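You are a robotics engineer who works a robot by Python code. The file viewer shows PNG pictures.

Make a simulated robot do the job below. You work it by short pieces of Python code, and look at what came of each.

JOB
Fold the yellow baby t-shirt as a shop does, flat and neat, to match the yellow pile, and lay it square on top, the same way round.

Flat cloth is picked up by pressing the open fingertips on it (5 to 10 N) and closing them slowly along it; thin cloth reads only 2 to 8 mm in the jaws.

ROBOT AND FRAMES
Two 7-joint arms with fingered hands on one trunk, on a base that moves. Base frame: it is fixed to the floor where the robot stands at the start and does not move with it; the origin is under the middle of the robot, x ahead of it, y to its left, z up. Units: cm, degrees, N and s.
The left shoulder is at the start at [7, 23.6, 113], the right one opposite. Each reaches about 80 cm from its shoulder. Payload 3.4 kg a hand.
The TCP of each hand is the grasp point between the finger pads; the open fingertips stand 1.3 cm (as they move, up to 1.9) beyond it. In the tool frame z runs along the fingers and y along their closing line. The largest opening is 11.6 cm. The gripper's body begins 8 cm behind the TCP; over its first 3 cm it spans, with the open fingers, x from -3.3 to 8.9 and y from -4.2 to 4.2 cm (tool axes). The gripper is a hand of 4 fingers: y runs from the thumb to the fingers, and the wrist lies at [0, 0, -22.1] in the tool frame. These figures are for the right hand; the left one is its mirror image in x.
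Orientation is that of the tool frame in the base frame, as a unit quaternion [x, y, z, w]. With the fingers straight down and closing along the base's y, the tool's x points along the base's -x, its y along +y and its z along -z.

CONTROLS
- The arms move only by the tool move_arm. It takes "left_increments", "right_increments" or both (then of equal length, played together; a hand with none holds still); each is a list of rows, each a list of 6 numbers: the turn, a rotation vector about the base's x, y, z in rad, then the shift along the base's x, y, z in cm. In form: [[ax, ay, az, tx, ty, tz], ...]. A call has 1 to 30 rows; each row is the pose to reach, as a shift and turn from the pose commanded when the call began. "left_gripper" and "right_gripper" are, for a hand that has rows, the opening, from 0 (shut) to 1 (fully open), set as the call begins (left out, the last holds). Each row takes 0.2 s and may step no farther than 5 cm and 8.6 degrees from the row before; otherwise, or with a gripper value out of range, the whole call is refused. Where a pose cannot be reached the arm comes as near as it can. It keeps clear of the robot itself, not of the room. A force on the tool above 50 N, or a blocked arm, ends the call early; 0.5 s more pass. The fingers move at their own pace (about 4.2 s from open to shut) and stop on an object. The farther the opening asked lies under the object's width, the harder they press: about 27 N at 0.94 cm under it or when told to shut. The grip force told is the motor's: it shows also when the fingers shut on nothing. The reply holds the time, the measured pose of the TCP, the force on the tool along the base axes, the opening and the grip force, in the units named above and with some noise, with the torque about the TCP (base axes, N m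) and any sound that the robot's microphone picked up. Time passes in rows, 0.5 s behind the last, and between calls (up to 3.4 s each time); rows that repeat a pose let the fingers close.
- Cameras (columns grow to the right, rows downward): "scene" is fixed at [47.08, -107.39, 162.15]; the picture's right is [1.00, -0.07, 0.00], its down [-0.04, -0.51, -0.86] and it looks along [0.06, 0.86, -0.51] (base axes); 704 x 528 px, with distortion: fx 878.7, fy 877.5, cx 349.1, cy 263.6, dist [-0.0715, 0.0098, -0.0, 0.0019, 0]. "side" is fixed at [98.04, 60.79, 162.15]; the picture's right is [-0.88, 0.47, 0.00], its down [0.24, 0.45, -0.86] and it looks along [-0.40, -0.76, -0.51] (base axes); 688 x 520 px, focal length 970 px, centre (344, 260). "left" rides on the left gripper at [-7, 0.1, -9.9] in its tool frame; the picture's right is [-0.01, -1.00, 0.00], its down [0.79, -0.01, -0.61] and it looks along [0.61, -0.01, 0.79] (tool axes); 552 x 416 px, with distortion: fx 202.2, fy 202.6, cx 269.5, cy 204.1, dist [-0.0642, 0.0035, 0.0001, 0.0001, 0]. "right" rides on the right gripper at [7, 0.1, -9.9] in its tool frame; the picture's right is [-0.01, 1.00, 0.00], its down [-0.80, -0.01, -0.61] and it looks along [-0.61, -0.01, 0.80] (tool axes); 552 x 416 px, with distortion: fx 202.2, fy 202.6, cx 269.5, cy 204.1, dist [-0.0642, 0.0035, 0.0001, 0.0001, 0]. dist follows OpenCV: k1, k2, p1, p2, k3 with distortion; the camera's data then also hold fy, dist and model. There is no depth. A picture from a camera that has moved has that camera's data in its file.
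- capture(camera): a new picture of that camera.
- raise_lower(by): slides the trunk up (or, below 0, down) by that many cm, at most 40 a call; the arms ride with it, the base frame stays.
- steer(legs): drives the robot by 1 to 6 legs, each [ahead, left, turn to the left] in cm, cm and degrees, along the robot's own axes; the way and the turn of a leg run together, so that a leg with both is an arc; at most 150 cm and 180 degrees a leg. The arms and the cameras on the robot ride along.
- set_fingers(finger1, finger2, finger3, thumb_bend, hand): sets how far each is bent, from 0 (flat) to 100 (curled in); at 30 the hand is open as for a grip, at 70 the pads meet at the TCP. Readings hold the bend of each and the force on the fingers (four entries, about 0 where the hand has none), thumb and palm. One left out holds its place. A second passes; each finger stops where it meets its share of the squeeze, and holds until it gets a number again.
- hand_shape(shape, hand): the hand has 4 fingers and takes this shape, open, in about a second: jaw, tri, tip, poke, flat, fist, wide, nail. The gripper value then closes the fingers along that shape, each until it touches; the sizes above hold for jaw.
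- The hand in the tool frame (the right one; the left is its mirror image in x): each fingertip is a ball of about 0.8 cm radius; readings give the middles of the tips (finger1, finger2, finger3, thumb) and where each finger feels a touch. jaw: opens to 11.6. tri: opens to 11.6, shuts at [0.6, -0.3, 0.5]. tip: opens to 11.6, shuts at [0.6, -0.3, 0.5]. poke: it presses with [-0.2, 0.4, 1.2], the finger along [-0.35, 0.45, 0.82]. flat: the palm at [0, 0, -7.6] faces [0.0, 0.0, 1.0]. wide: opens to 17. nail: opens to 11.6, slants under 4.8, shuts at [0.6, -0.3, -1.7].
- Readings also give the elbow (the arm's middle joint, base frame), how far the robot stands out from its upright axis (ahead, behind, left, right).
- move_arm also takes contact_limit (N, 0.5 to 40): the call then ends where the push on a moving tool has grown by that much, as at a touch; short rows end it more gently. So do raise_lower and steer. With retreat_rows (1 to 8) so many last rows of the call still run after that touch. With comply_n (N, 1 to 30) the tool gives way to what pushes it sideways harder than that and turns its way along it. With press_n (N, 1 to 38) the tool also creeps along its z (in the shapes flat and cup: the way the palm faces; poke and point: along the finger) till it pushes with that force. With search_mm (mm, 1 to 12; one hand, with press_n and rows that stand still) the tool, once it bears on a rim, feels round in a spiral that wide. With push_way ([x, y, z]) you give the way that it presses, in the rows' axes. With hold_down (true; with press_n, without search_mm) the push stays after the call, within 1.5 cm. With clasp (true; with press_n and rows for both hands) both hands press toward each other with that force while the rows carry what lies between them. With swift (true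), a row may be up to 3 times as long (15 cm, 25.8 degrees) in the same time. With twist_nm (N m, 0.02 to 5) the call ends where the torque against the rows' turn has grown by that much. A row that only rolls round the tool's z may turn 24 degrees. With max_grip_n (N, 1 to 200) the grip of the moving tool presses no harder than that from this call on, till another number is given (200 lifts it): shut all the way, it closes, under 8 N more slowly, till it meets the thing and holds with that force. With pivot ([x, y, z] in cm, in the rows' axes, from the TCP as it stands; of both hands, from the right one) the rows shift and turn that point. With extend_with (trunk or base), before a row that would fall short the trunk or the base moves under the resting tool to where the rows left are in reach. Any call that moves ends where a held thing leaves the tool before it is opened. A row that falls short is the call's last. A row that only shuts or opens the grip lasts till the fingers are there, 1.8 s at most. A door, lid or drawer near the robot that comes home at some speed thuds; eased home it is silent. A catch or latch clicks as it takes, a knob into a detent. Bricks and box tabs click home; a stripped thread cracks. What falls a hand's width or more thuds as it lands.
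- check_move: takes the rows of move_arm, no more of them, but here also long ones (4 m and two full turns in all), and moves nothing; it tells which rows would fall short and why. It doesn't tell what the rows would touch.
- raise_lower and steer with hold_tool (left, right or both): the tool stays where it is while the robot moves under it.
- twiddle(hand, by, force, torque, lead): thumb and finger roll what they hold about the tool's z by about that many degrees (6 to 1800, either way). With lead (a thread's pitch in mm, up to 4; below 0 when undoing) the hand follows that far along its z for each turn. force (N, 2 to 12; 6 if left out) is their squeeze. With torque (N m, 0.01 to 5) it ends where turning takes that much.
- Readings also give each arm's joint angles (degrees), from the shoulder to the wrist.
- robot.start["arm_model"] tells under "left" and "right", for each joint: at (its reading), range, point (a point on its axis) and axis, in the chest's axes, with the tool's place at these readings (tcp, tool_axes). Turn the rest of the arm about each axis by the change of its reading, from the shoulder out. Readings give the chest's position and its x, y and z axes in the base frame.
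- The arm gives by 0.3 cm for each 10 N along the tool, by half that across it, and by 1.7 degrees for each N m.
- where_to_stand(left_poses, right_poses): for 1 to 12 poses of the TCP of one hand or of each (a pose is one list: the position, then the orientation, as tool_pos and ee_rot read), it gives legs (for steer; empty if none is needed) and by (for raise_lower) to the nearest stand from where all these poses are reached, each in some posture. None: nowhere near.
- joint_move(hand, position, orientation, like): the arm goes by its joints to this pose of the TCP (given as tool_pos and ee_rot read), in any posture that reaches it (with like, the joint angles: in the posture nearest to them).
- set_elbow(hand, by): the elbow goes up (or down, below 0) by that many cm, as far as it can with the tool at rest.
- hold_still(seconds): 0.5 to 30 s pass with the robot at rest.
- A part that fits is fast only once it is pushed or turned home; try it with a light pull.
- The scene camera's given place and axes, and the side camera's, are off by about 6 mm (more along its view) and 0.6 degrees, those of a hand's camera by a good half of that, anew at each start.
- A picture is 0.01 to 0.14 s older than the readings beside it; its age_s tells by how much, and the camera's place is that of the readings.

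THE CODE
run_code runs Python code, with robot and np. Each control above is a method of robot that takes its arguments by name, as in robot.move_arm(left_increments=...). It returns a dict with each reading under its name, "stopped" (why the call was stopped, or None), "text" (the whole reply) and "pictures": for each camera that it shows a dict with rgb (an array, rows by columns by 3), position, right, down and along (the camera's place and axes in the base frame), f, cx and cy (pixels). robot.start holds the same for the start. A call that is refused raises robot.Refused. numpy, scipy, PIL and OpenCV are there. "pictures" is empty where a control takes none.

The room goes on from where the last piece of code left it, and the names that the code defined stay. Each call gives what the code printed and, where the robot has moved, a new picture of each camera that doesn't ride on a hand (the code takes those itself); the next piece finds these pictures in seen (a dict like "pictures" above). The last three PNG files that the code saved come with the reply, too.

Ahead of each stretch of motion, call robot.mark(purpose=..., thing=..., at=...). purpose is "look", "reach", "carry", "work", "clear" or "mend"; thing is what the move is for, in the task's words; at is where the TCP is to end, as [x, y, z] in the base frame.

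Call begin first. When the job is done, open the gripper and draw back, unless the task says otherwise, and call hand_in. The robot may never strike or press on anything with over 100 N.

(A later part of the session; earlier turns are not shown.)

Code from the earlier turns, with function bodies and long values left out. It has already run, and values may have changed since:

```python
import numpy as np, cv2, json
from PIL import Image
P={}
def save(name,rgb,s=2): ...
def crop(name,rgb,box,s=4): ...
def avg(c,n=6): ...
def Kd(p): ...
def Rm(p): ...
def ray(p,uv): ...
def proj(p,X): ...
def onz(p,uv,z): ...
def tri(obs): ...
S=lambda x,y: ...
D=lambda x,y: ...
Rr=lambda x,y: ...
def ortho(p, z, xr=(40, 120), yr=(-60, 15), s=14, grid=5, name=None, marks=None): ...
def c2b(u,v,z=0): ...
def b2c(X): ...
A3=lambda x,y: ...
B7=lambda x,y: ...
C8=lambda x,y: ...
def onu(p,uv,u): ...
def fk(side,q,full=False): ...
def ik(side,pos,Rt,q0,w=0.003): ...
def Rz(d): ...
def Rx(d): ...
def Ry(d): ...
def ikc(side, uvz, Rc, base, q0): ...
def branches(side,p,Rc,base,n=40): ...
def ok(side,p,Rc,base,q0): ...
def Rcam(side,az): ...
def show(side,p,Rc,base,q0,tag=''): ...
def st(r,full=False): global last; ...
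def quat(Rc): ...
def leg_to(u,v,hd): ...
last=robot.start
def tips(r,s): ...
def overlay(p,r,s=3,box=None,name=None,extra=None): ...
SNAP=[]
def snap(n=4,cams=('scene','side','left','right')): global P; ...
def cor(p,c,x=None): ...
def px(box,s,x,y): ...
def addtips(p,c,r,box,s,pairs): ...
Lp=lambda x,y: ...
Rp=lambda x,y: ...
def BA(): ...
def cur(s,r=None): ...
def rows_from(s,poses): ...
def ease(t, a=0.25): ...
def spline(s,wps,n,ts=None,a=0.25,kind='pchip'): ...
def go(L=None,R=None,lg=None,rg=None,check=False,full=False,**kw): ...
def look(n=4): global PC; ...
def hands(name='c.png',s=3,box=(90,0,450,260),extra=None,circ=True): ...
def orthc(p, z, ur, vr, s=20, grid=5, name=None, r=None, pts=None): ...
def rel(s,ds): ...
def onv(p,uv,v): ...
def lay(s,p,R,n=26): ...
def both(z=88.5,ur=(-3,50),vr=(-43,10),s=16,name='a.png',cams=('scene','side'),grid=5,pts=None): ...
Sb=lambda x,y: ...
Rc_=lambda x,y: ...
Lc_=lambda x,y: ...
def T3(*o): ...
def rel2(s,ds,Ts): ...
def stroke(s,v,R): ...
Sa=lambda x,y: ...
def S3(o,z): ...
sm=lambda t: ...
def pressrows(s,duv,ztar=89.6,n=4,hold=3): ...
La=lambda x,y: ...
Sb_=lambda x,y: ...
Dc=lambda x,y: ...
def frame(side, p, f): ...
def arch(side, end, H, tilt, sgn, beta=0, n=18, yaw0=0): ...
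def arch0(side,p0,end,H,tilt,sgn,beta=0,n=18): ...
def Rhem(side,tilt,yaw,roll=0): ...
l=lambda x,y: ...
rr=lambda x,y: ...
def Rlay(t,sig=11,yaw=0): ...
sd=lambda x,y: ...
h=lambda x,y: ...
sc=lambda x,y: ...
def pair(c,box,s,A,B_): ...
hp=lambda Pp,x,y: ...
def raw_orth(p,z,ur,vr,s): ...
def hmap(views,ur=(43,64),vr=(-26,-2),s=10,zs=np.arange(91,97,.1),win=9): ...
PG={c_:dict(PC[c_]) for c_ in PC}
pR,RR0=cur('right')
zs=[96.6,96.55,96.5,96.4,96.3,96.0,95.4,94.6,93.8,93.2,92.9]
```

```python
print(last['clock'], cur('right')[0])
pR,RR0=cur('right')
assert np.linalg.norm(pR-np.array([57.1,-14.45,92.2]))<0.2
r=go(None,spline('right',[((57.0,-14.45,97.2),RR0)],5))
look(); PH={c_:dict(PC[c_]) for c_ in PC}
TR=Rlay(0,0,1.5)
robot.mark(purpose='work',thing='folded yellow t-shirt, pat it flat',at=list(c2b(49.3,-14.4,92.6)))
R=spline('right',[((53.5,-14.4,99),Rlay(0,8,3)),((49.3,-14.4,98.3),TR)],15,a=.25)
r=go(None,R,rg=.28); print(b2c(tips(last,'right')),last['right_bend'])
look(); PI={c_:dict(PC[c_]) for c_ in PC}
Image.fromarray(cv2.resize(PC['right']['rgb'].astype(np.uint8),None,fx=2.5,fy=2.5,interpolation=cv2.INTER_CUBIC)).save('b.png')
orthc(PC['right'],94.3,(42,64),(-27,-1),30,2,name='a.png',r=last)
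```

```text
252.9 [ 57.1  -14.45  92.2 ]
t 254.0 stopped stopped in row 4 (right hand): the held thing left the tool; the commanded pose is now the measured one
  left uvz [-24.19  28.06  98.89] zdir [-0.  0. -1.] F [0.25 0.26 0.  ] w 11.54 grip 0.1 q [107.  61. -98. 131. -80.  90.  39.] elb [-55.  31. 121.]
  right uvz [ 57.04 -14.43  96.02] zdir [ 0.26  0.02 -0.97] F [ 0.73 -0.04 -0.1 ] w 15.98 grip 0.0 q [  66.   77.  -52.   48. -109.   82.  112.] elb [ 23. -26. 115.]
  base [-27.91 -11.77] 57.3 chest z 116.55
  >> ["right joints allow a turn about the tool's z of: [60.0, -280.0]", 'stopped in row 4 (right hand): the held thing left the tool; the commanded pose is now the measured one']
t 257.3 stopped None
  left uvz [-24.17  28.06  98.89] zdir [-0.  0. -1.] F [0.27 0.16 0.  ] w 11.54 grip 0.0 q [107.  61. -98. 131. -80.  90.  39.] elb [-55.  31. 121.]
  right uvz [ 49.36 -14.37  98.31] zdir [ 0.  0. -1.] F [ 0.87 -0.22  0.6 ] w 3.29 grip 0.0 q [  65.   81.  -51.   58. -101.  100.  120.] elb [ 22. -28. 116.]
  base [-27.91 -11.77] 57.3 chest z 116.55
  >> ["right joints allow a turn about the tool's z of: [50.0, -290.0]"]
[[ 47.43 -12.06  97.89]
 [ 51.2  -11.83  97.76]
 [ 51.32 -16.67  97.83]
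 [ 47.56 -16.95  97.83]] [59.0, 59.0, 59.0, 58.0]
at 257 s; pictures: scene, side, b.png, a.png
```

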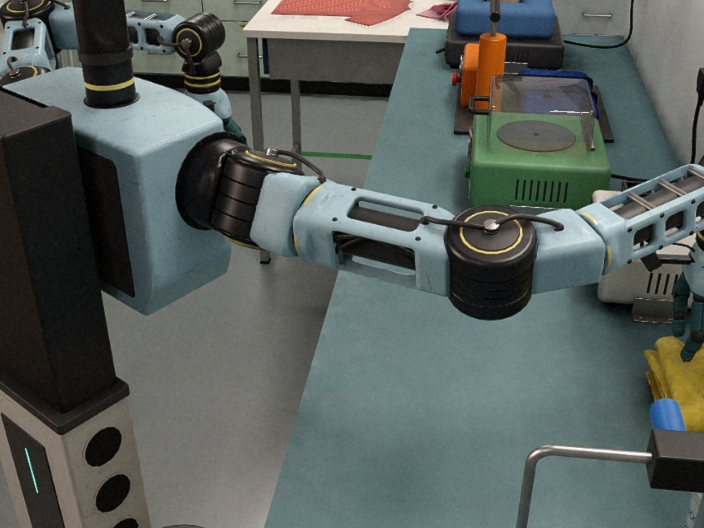

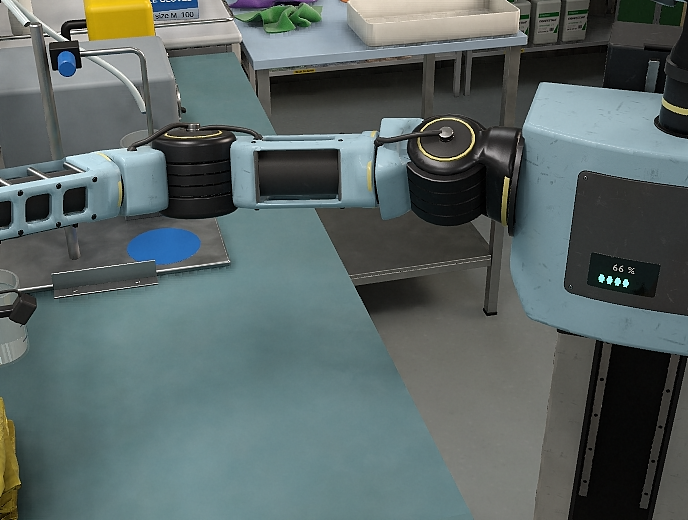

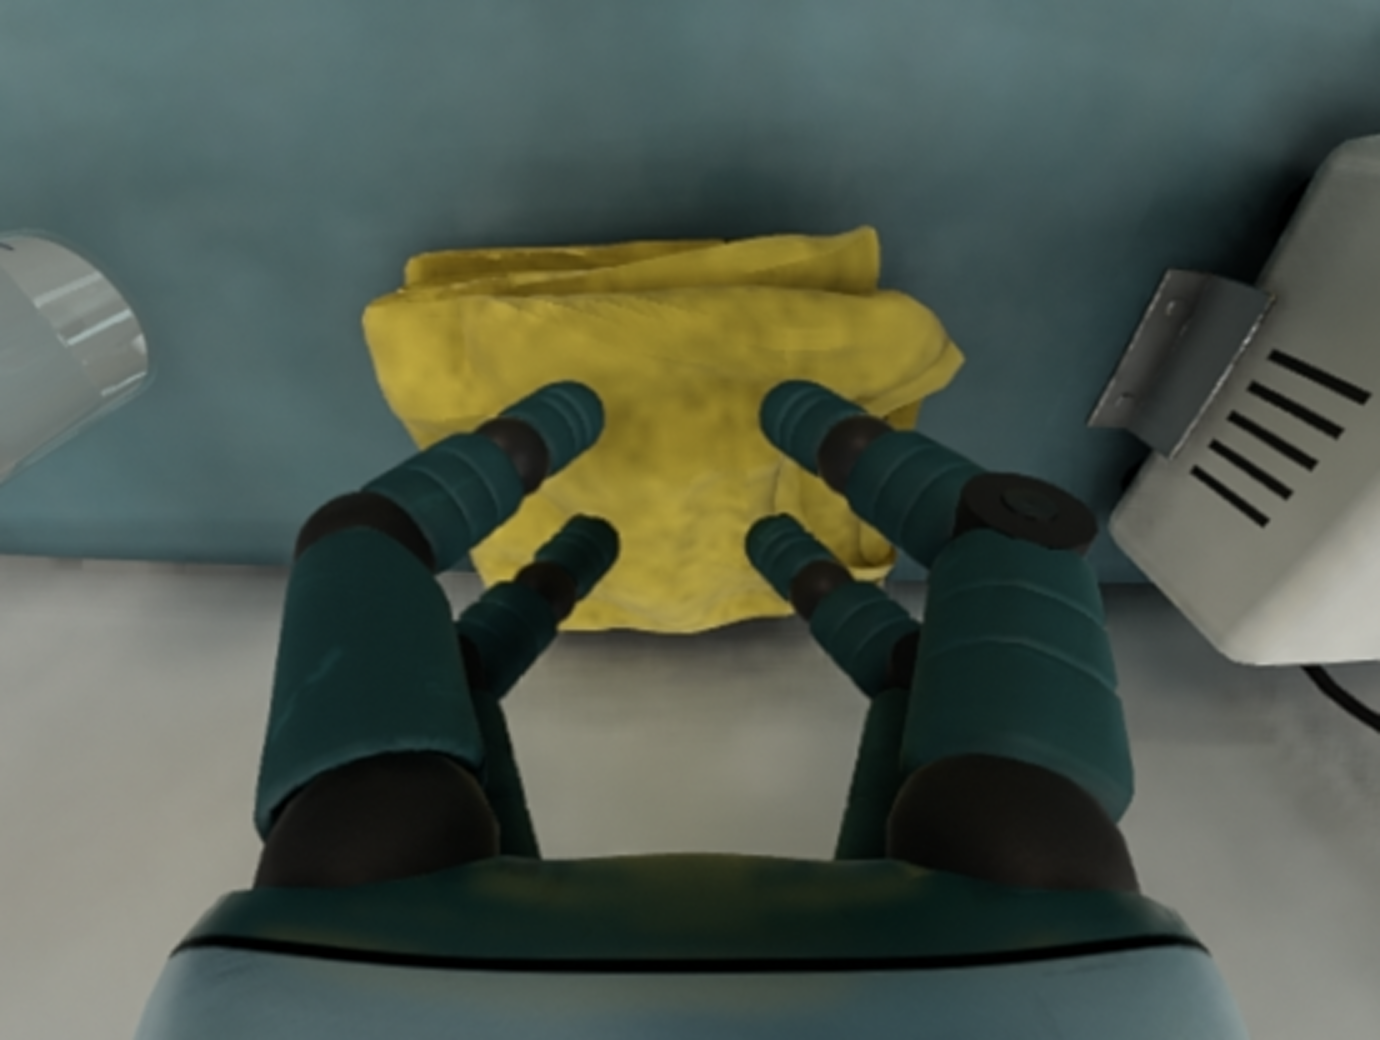

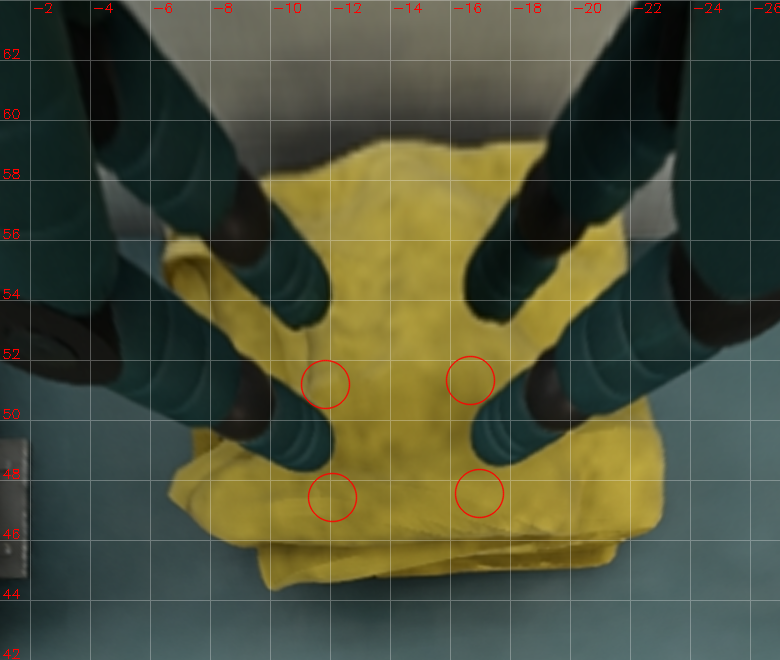

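```python
pR,RR0=cur('right')
zs=[97.9,97,95.8,94.6,93.6,93.0,92.75,92.7,92.7,92.7,92.7,92.7,93.1,94.2,95.6,96.8,97.6]
r=go(None,[(np.array([49.25,-14.4,z]),RR0) for z in zs]); print(last['right_bend'])
look(); PJ={c_:dict(PC[c_]) for c_ in PC}
Image.fromarray(cv2.resize(PC['right']['rgb'].astype(np.uint8),None,fx=2.5,fy=2.5,interpolation=cv2.INTER_CUBIC)).save('b.png'); Image.fromarray(pair('scene',(624,310,704,440),7,PG,PC)).save('e.png')
```

```text
t 261.2 stopped None
  left uvz [-24.17  28.06  98.9 ] zdir [-0.  0. -1.] F [-0.18  0.37 -0.2 ] w 11.54 grip 0.1 q [107.  61. -98. 131. -80.  90.  39.] elb [-55.  31. 121.]
  right uvz [ 49.2  -14.38  97.57] zdir [ 0.  0. -1.] F [ 0.97 -0.2   0.1 ] w 3.2 grip 0.0 q [  63.   82.  -50.   59. -100.   99.  121.] elb [ 22. -28. 116.]
  base [-27.91 -11.77] 57.3 chest z 116.55
  >> ["right joints allow a turn about the tool's z of: [50.0, -290.0]"]
[59.0, 59.0, 59.0, 59.0]
at 261 s; pictures: scene, side, b.png, e.png
```

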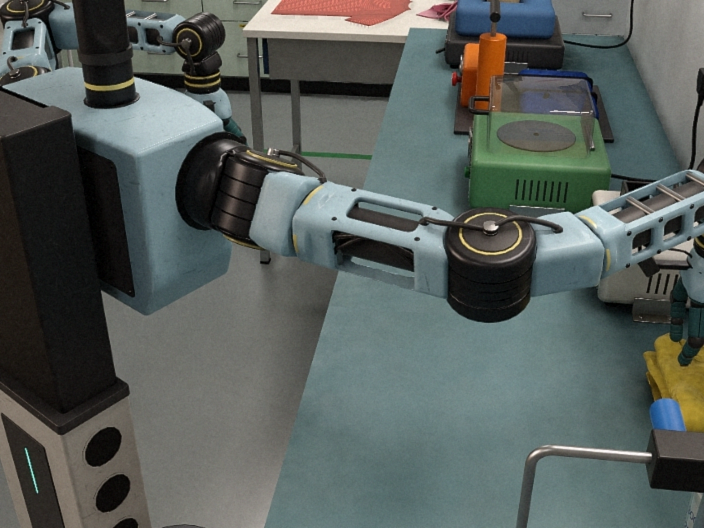

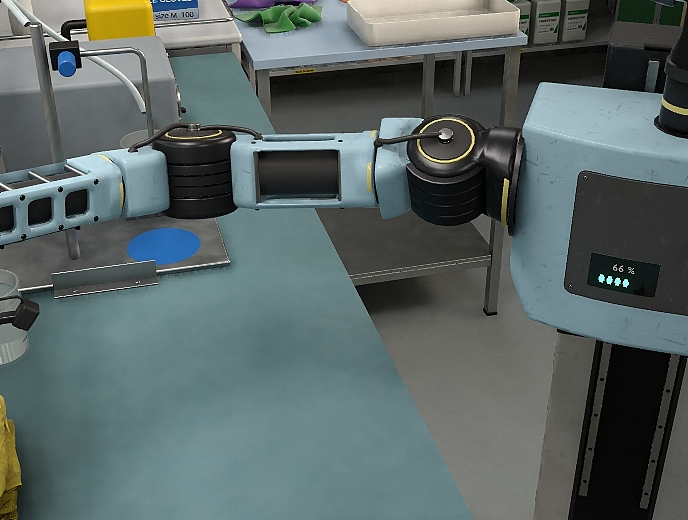

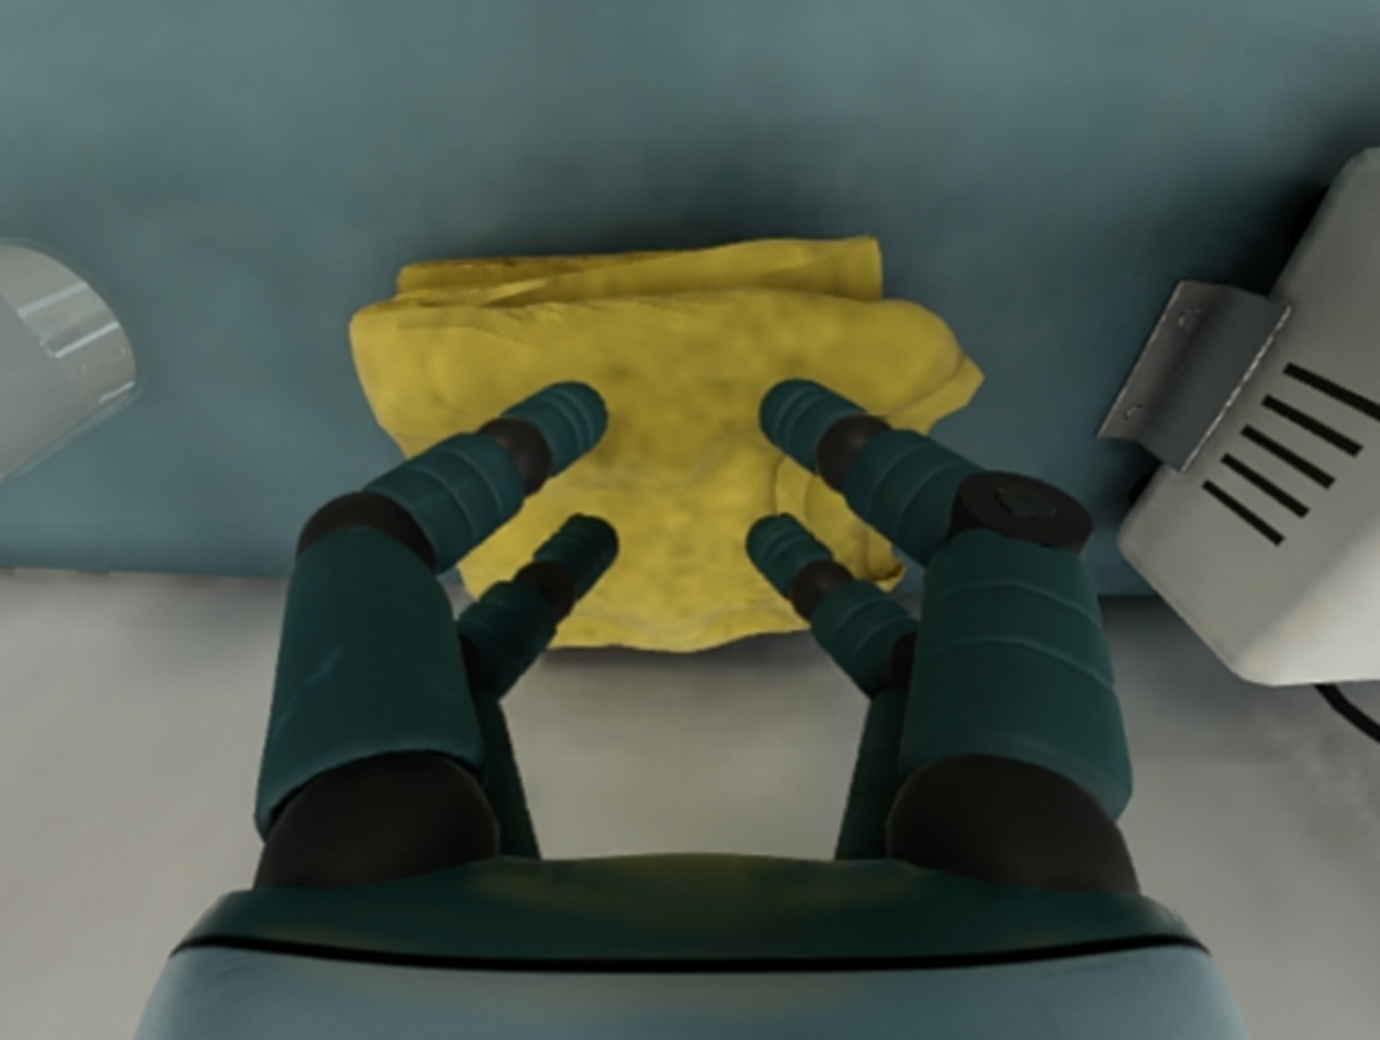

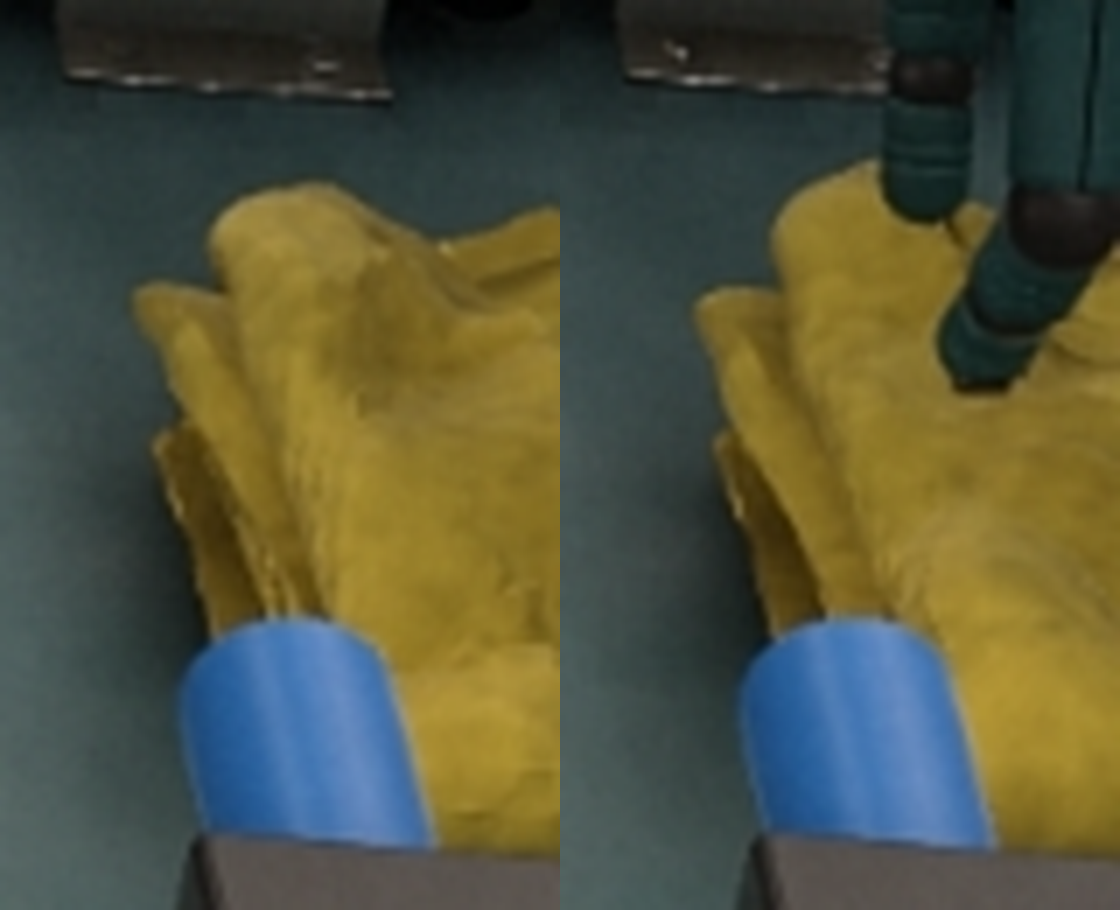

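```python
TR=Rlay(0,8,2)
robot.mark(purpose='work',thing='folded yellow t-shirt, pat it flat',at=list(c2b(54.8,-15,93)))
R=spline('right',[((53.6,-14.9,98),TR),((54.8,-15,96.6),TR),((54.8,-15,92.95),TR)],11,a=.22)
R+= [R[-1]]*4+[(np.array([54.8,-15,z]),TR) for z in (93.4,94.5,95.9,97.2,98.1)]
c=robot.check_move(right_increments=rows_from('right',R)); print(c['text'])
if c['text'].startswith('every row'):
    r=go(None,R)
    robot.mark(purpose='clear',thing='folded yellow t-shirt on the pile',at=list(c2b(30,-10,104)))
    r=go(None,spline('right',[((54,-14.2,103.5),Rlay(0,8,0))],12),rg=1)
    look(); PK={c_:dict(PC[c_]) for c_ in PC}
    Image.fromarray(cv2.resize(PC['right']['rgb'].astype(np.uint8),None,fx=2.5,fy=2.5,interpolation=cv2.INTER_CUBIC)).save('b.png')
    orthc(PC['right'],93.3,(42,64),(-27,-1),32,2,name='a.png',pts=[(46.2,-6.3),(46.6,-22.3),(60.9,-22.3),(61.2,-6.3),(49.3,-4.7),(57.7,-4.7)])
```

```text
every row is in reach
right fingertips at the last pose, as now bent (base frame): [[100.5, -23.9, 97.4], [104.2, -24.6, 97.9], [103.3, -29.3, 97.9], [99.6, -28.6, 97.5]]
t 265.6 stopped None
  left uvz [-24.17  28.05  98.9 ] zdir [-0.  0. -1.] F [-0.04  0.2  -0.1 ] w 11.54 grip 0.0 q [107.  61. -98. 131. -80.  90.  39.] elb [-55.  31. 121.]
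  right uvz [ 54.77 -15.09  98.15] zdir [ 0.14  0.   -0.99] F [1.17 0.26 0.2 ] w 3.17 grip 0.0 q [  71.   74.  -49.   44. -113.   94.  112.] elb [ 23. -25. 115.]
  base [-27.91 -11.77] 57.3 chest z 116.55
  >> ["right joints allow a turn about the tool's z of: [60.0, -280.0]"]
t 268.4 stopped None
  left uvz [-24.17  28.06  98.89] zdir [-0.  0. -1.] F [-0.04  0.2   0.  ] w 11.54 grip 0.1 q [107.  61. -98. 131. -80.  90.  39.] elb [-55.  31. 121.]
  right uvz [ 54.04 -14.18 103.48] zdir [ 0.14 -0.   -0.99] F [ 1.29  0.18 -0.1 ] w 11.54 grip 0.0 q [  80.   73.  -49.   46. -119.  102.  114.] elb [ 23. -24. 117.]
  base [-27.91 -11.77] 57.3 chest z 116.55
  >> ["right joints allow a turn about the tool's z of: [60.0, -280.0]"]
at 268 s; pictures: scene, side, b.png, a.png
```

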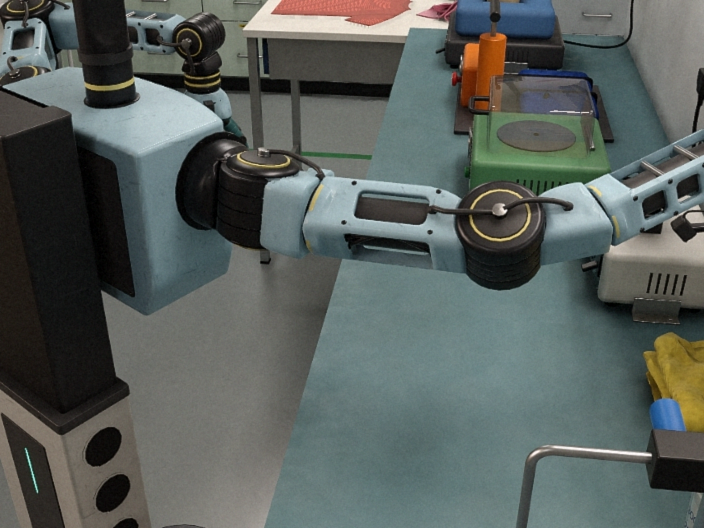

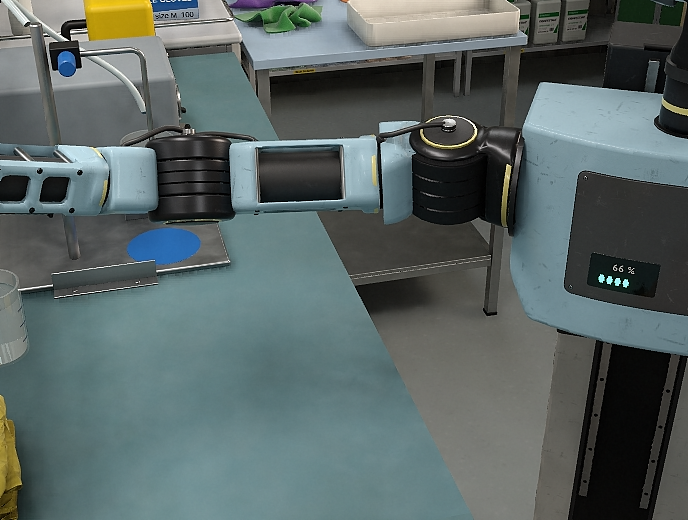

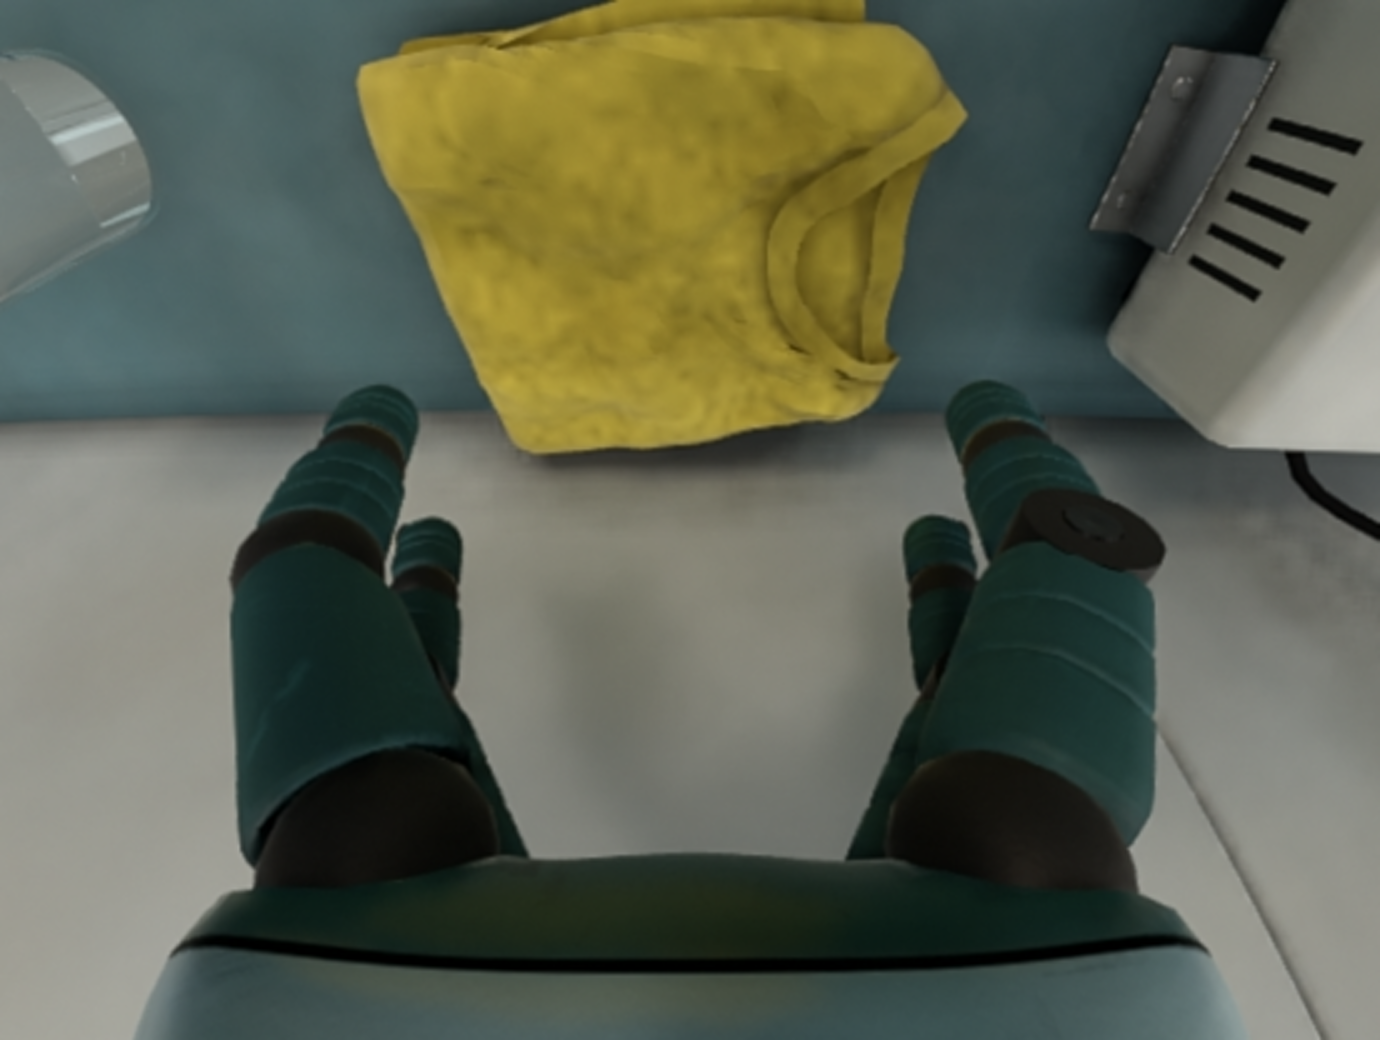

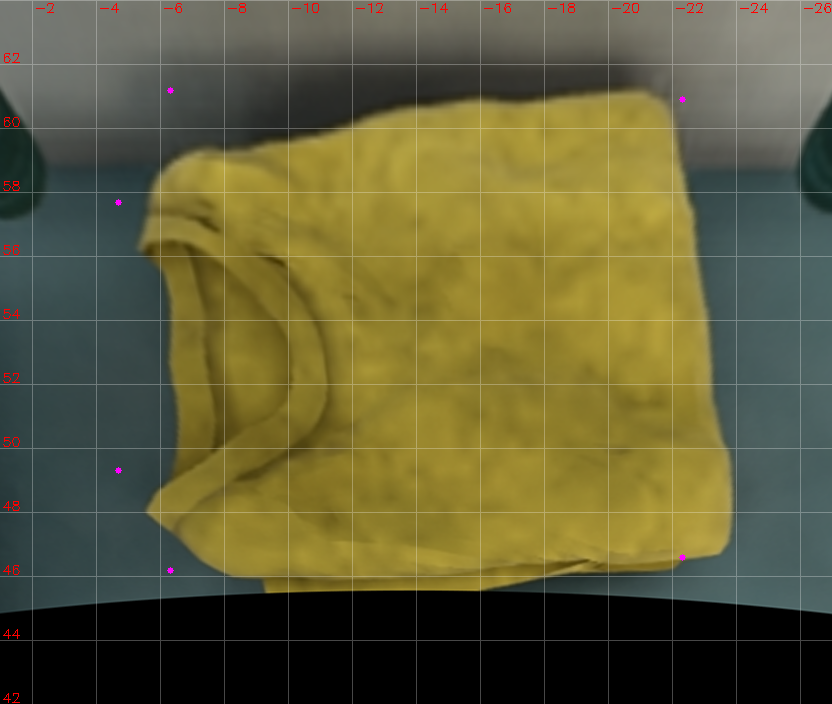

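```python
r=go(None,spline('right',[((47.5,-14,104),Rlay(0,8,0))],7))
look(); PL={c_:dict(PC[c_]) for c_ in PC}
Image.fromarray(cv2.resize(PC['right']['rgb'].astype(np.uint8),None,fx=2.5,fy=2.5,interpolation=cv2.INTER_CUBIC)).save('b.png')
orthc(PC['right'],93.0,(42,64),(-27,-1),32,2,name='a.png',pts=[(46.2,-6.3),(46.6,-22.3),(60.9,-22.3),(61.2,-6.3),(49.3,-4.7),(57.7,-4.7)])
H,Q=hmap([PK['right'],PL['right']],zs=np.arange(91,96.5,.1))
print('v    ',np.arange(-6.5,-24,-1.5))
for u in np.arange(60,46,-1.5): print(u,np.array([H[int((64-u)*10),int((-2-v)*10)] for v in np.arange(-6.5,-24,-1.5)]).round(1),' q',np.array([Q[int((64-u)*10),int((-2-v)*10)] for v in np.arange(-6.5,-23,-3)]).round(1))
```

```text
t 270.1 stopped None
  left uvz [-24.17  28.07  98.89] zdir [-0.  0. -1.] F [-0.04  0.2  -0.2 ] w 11.54 grip 0.1 q [107.  61. -98. 131. -80.  90.  39.] elb [-55.  31. 121.]
  right uvz [ 47.45 -13.95 104.03] zdir [ 0.14  0.   -0.99] F [0.4 0.5 0.4] w 11.54 grip 0.0 q [  66.   90.  -49.   75. -100.  101.  130.] elb [ 21. -31. 117.]
  base [-27.91 -11.77] 57.3 chest z 116.55
  >> ["right joints allow a turn about the tool's z of: [40.0, -300.0]"]
v     [ -6.5  -8.   -9.5 -11.  -12.5 -14.  -15.5 -17.  -18.5 -20.  -21.5 -23. ]
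60.0 [93.  93.1 92.9 92.6 93.1 93.3 93.2 92.9 92.8 92.8 92.7 92.4]  q [0.7 0.9 0.9 0.9 0.9 0.9]
58.5 [93.1 93.4 93.  92.8 93.1 93.6 93.6 93.2 93.1 93.2 93.1 92.5]  q [0.8 0.8 0.9 0.8 0.8 0.9]
57.0 [93.  93.4 93.2 93.  93.2 93.8 93.9 93.4 93.3 93.4 93.4 92.7]  q [0.7 0.8 0.8 0.8 0.9 0.9]
55.5 [91.6 92.8 92.9 93.  93.2 93.6 94.  93.4 93.2 93.4 93.5 92.8]  q [0.8 0.9 0.9 0.8 0.9 0.9]
54.0 [91.8 92.2 92.7 92.9 93.3 93.4 93.5 93.1 93.  93.1 93.4 93.2]  q [1.  0.9 0.9 0.8 0.9 0.9]
52.5 [92.3 92.6 92.8 92.9 93.4 93.6 93.6 93.3 93.2 93.  93.2 93.2]  q [1.  0.9 0.9 0.8 0.8 0.9]
51.0 [93.4 93.5 93.5 93.3 93.3 93.7 93.8 93.8 93.6 93.4 93.4 93.5]  q [0.8 0.8 0.8 0.9 0.8 0.8]
49.5 [93.6 93.9 93.8 93.7 93.5 93.5 93.8 93.9 93.9 93.8 93.9 93.7]  q [0.9 0.8 0.8 0.9 0.9 0.8]
48.0 [93.4 93.9 93.9 93.8 93.6 93.7 93.7 93.7 94.  94.1 94.1 94.1]  q [0.8 0.8 0.8 0.8 0.8 0.8]
46.5 [93.  93.1 94.4 94.3 94.2 94.4 94.9 95.6 95.7 93.9 96.2 92.5]  q [0.5 0.7 0.5 0.5 0.4 0.4]
at 270 s; pictures: scene, side, b.png, a.png
```

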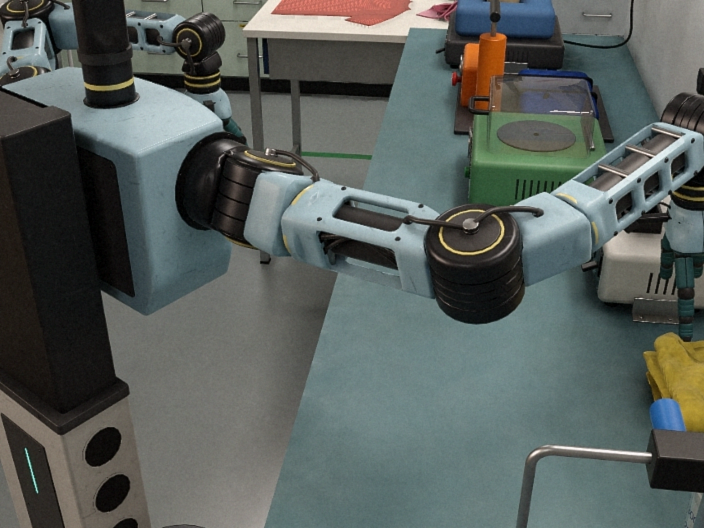

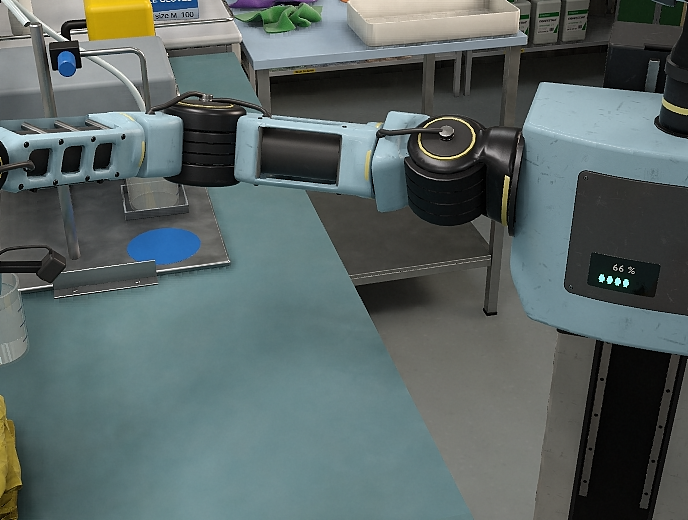

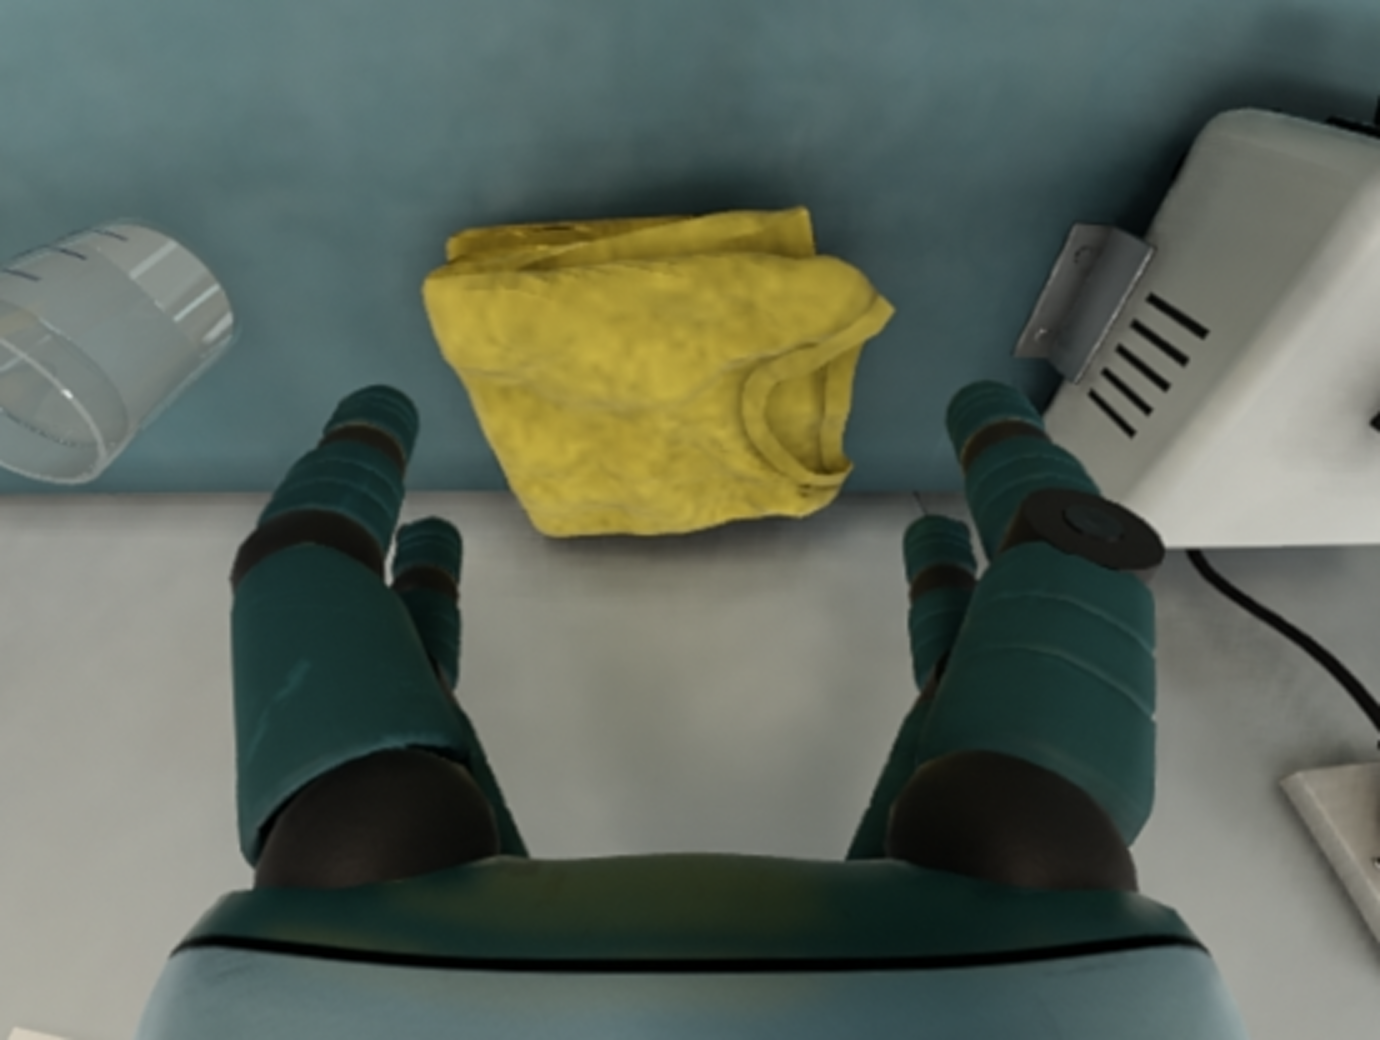

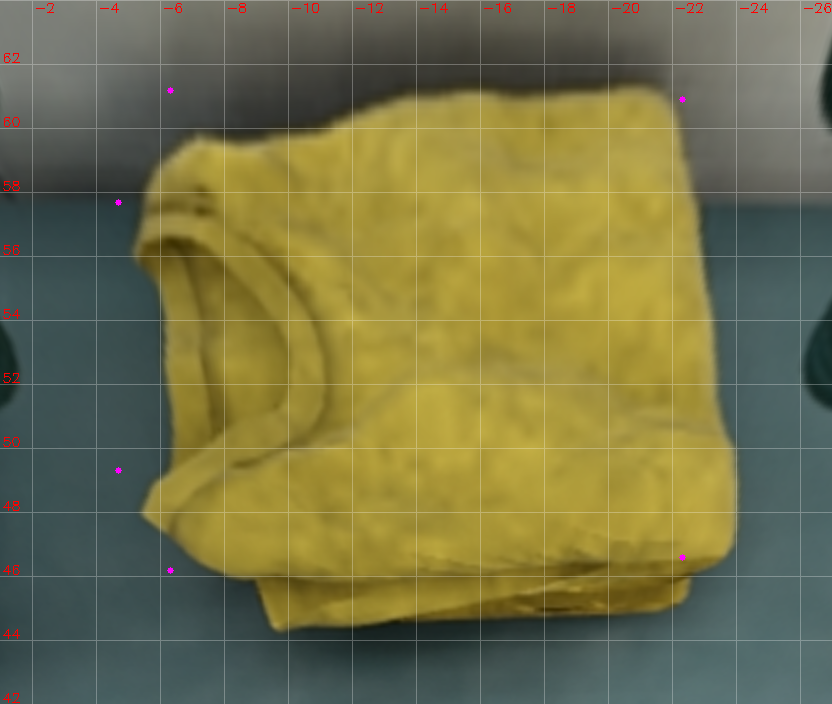

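```python
pts=np.array([(44.8,-9.3),(46.0,-8),(47.2,-6.4),(48.0,-5.6),(56.4,-5.2),(58.5,-5.7),(59.8,-7.2),(61.1,-14.5),(61.4,-21.3),(60.6,-22.2),(54,-23.2),(50,-23.4),(47,-23.4),(46.4,-22.5),(46,-19)],np.float32)
print(cv2.minAreaRect(pts))
robot.mark(purpose='clear',thing='folded yellow t-shirt on the pile',at=list(c2b(27,-8,105)))
R=spline('right',[((37,-11,105),Rlay(0,8,18)),((27,-8,105),Rlay(0,8,40))],13,a=.3)
c=robot.check_move(right_increments=rows_from('right',R)); print(c['text'])
if c['text'].startswith('every row'):
    r=go(None,R)
r=st(robot.hold_still(seconds=1.0)); print([l for l in r['text'].split('\n') if 'sound' in l.lower() or 'heard' in l.lower()])
look()
S0=robot.start['pictures']
Image.fromarray(np.vstack([np.hstack([S0['scene']['rgb'][:520],S0['side']['rgb']]),np.hstack([P['scene']['rgb'][:520],P['side']['rgb']])]).astype(np.uint8)).save('a.png')
Image.fromarray(cv2.resize(PC['right']['rgb'].astype(np.uint8),None,fx=2.2,fy=2.2,interpolation=cv2.INTER_CUBIC)).save('b.png')
Image.fromarray(pair('scene',(624,310,704,440),7,PL,PC)).save('e.png')
```

```text
((53.22040939331055, -14.130861282348633), (15.555835723876953, 18.194103240966797), 6.9112372398376465)
every row is in reach
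right fingertips at the last pose, as now bent (base frame): [[71.6, -8.7, 104.3], [74.9, -7.0, 104.7], [81.0, -18.7, 104.7], [77.7, -20.5, 104.3]]
t 273.8 stopped None
  left uvz [-24.2   28.09  98.88] zdir [-0.  0. -1.] F [-0.04  0.2  -0.1 ] w 11.54 grip 0.0 q [107.  61. -99. 131. -80.  90.  39.] elb [-55.  31. 121.]
  right uvz [ 27.06  -8.03 104.94] zdir [ 0.11  0.08 -0.99] F [0.61 0.95 0.7 ] w 11.54 grip 0.1 q [ 71. 110. -54. 126. -79.  95. 127.] elb [ 15. -38. 120.]
  base [-27.91 -11.77] 57.3 chest z 116.64
  >> ["right joints allow a turn about the tool's z of: [40.0, -300.0]"]
t 274.8 stopped None
  left uvz [-24.2   28.09  98.88] zdir [-0.  0. -1.] F [-0.04  0.2  -0.1 ] w 11.54 grip 0.1 q [107.  61. -99. 131. -80.  90.  39.] elb [-55.  31. 121.]
  right uvz [ 27.06  -8.04 104.94] zdir [ 0.11  0.08 -0.99] F [0.23 0.36 0.5 ] w 11.54 grip 0.1 q [ 71. 110. -54. 126. -79.  94. 127.] elb [ 15. -38. 120.]
  base [-27.91 -11.77] 57.3 chest z 116.64
[]
at 275 s; pictures: scene, side, a.png, b.png, e.png
```

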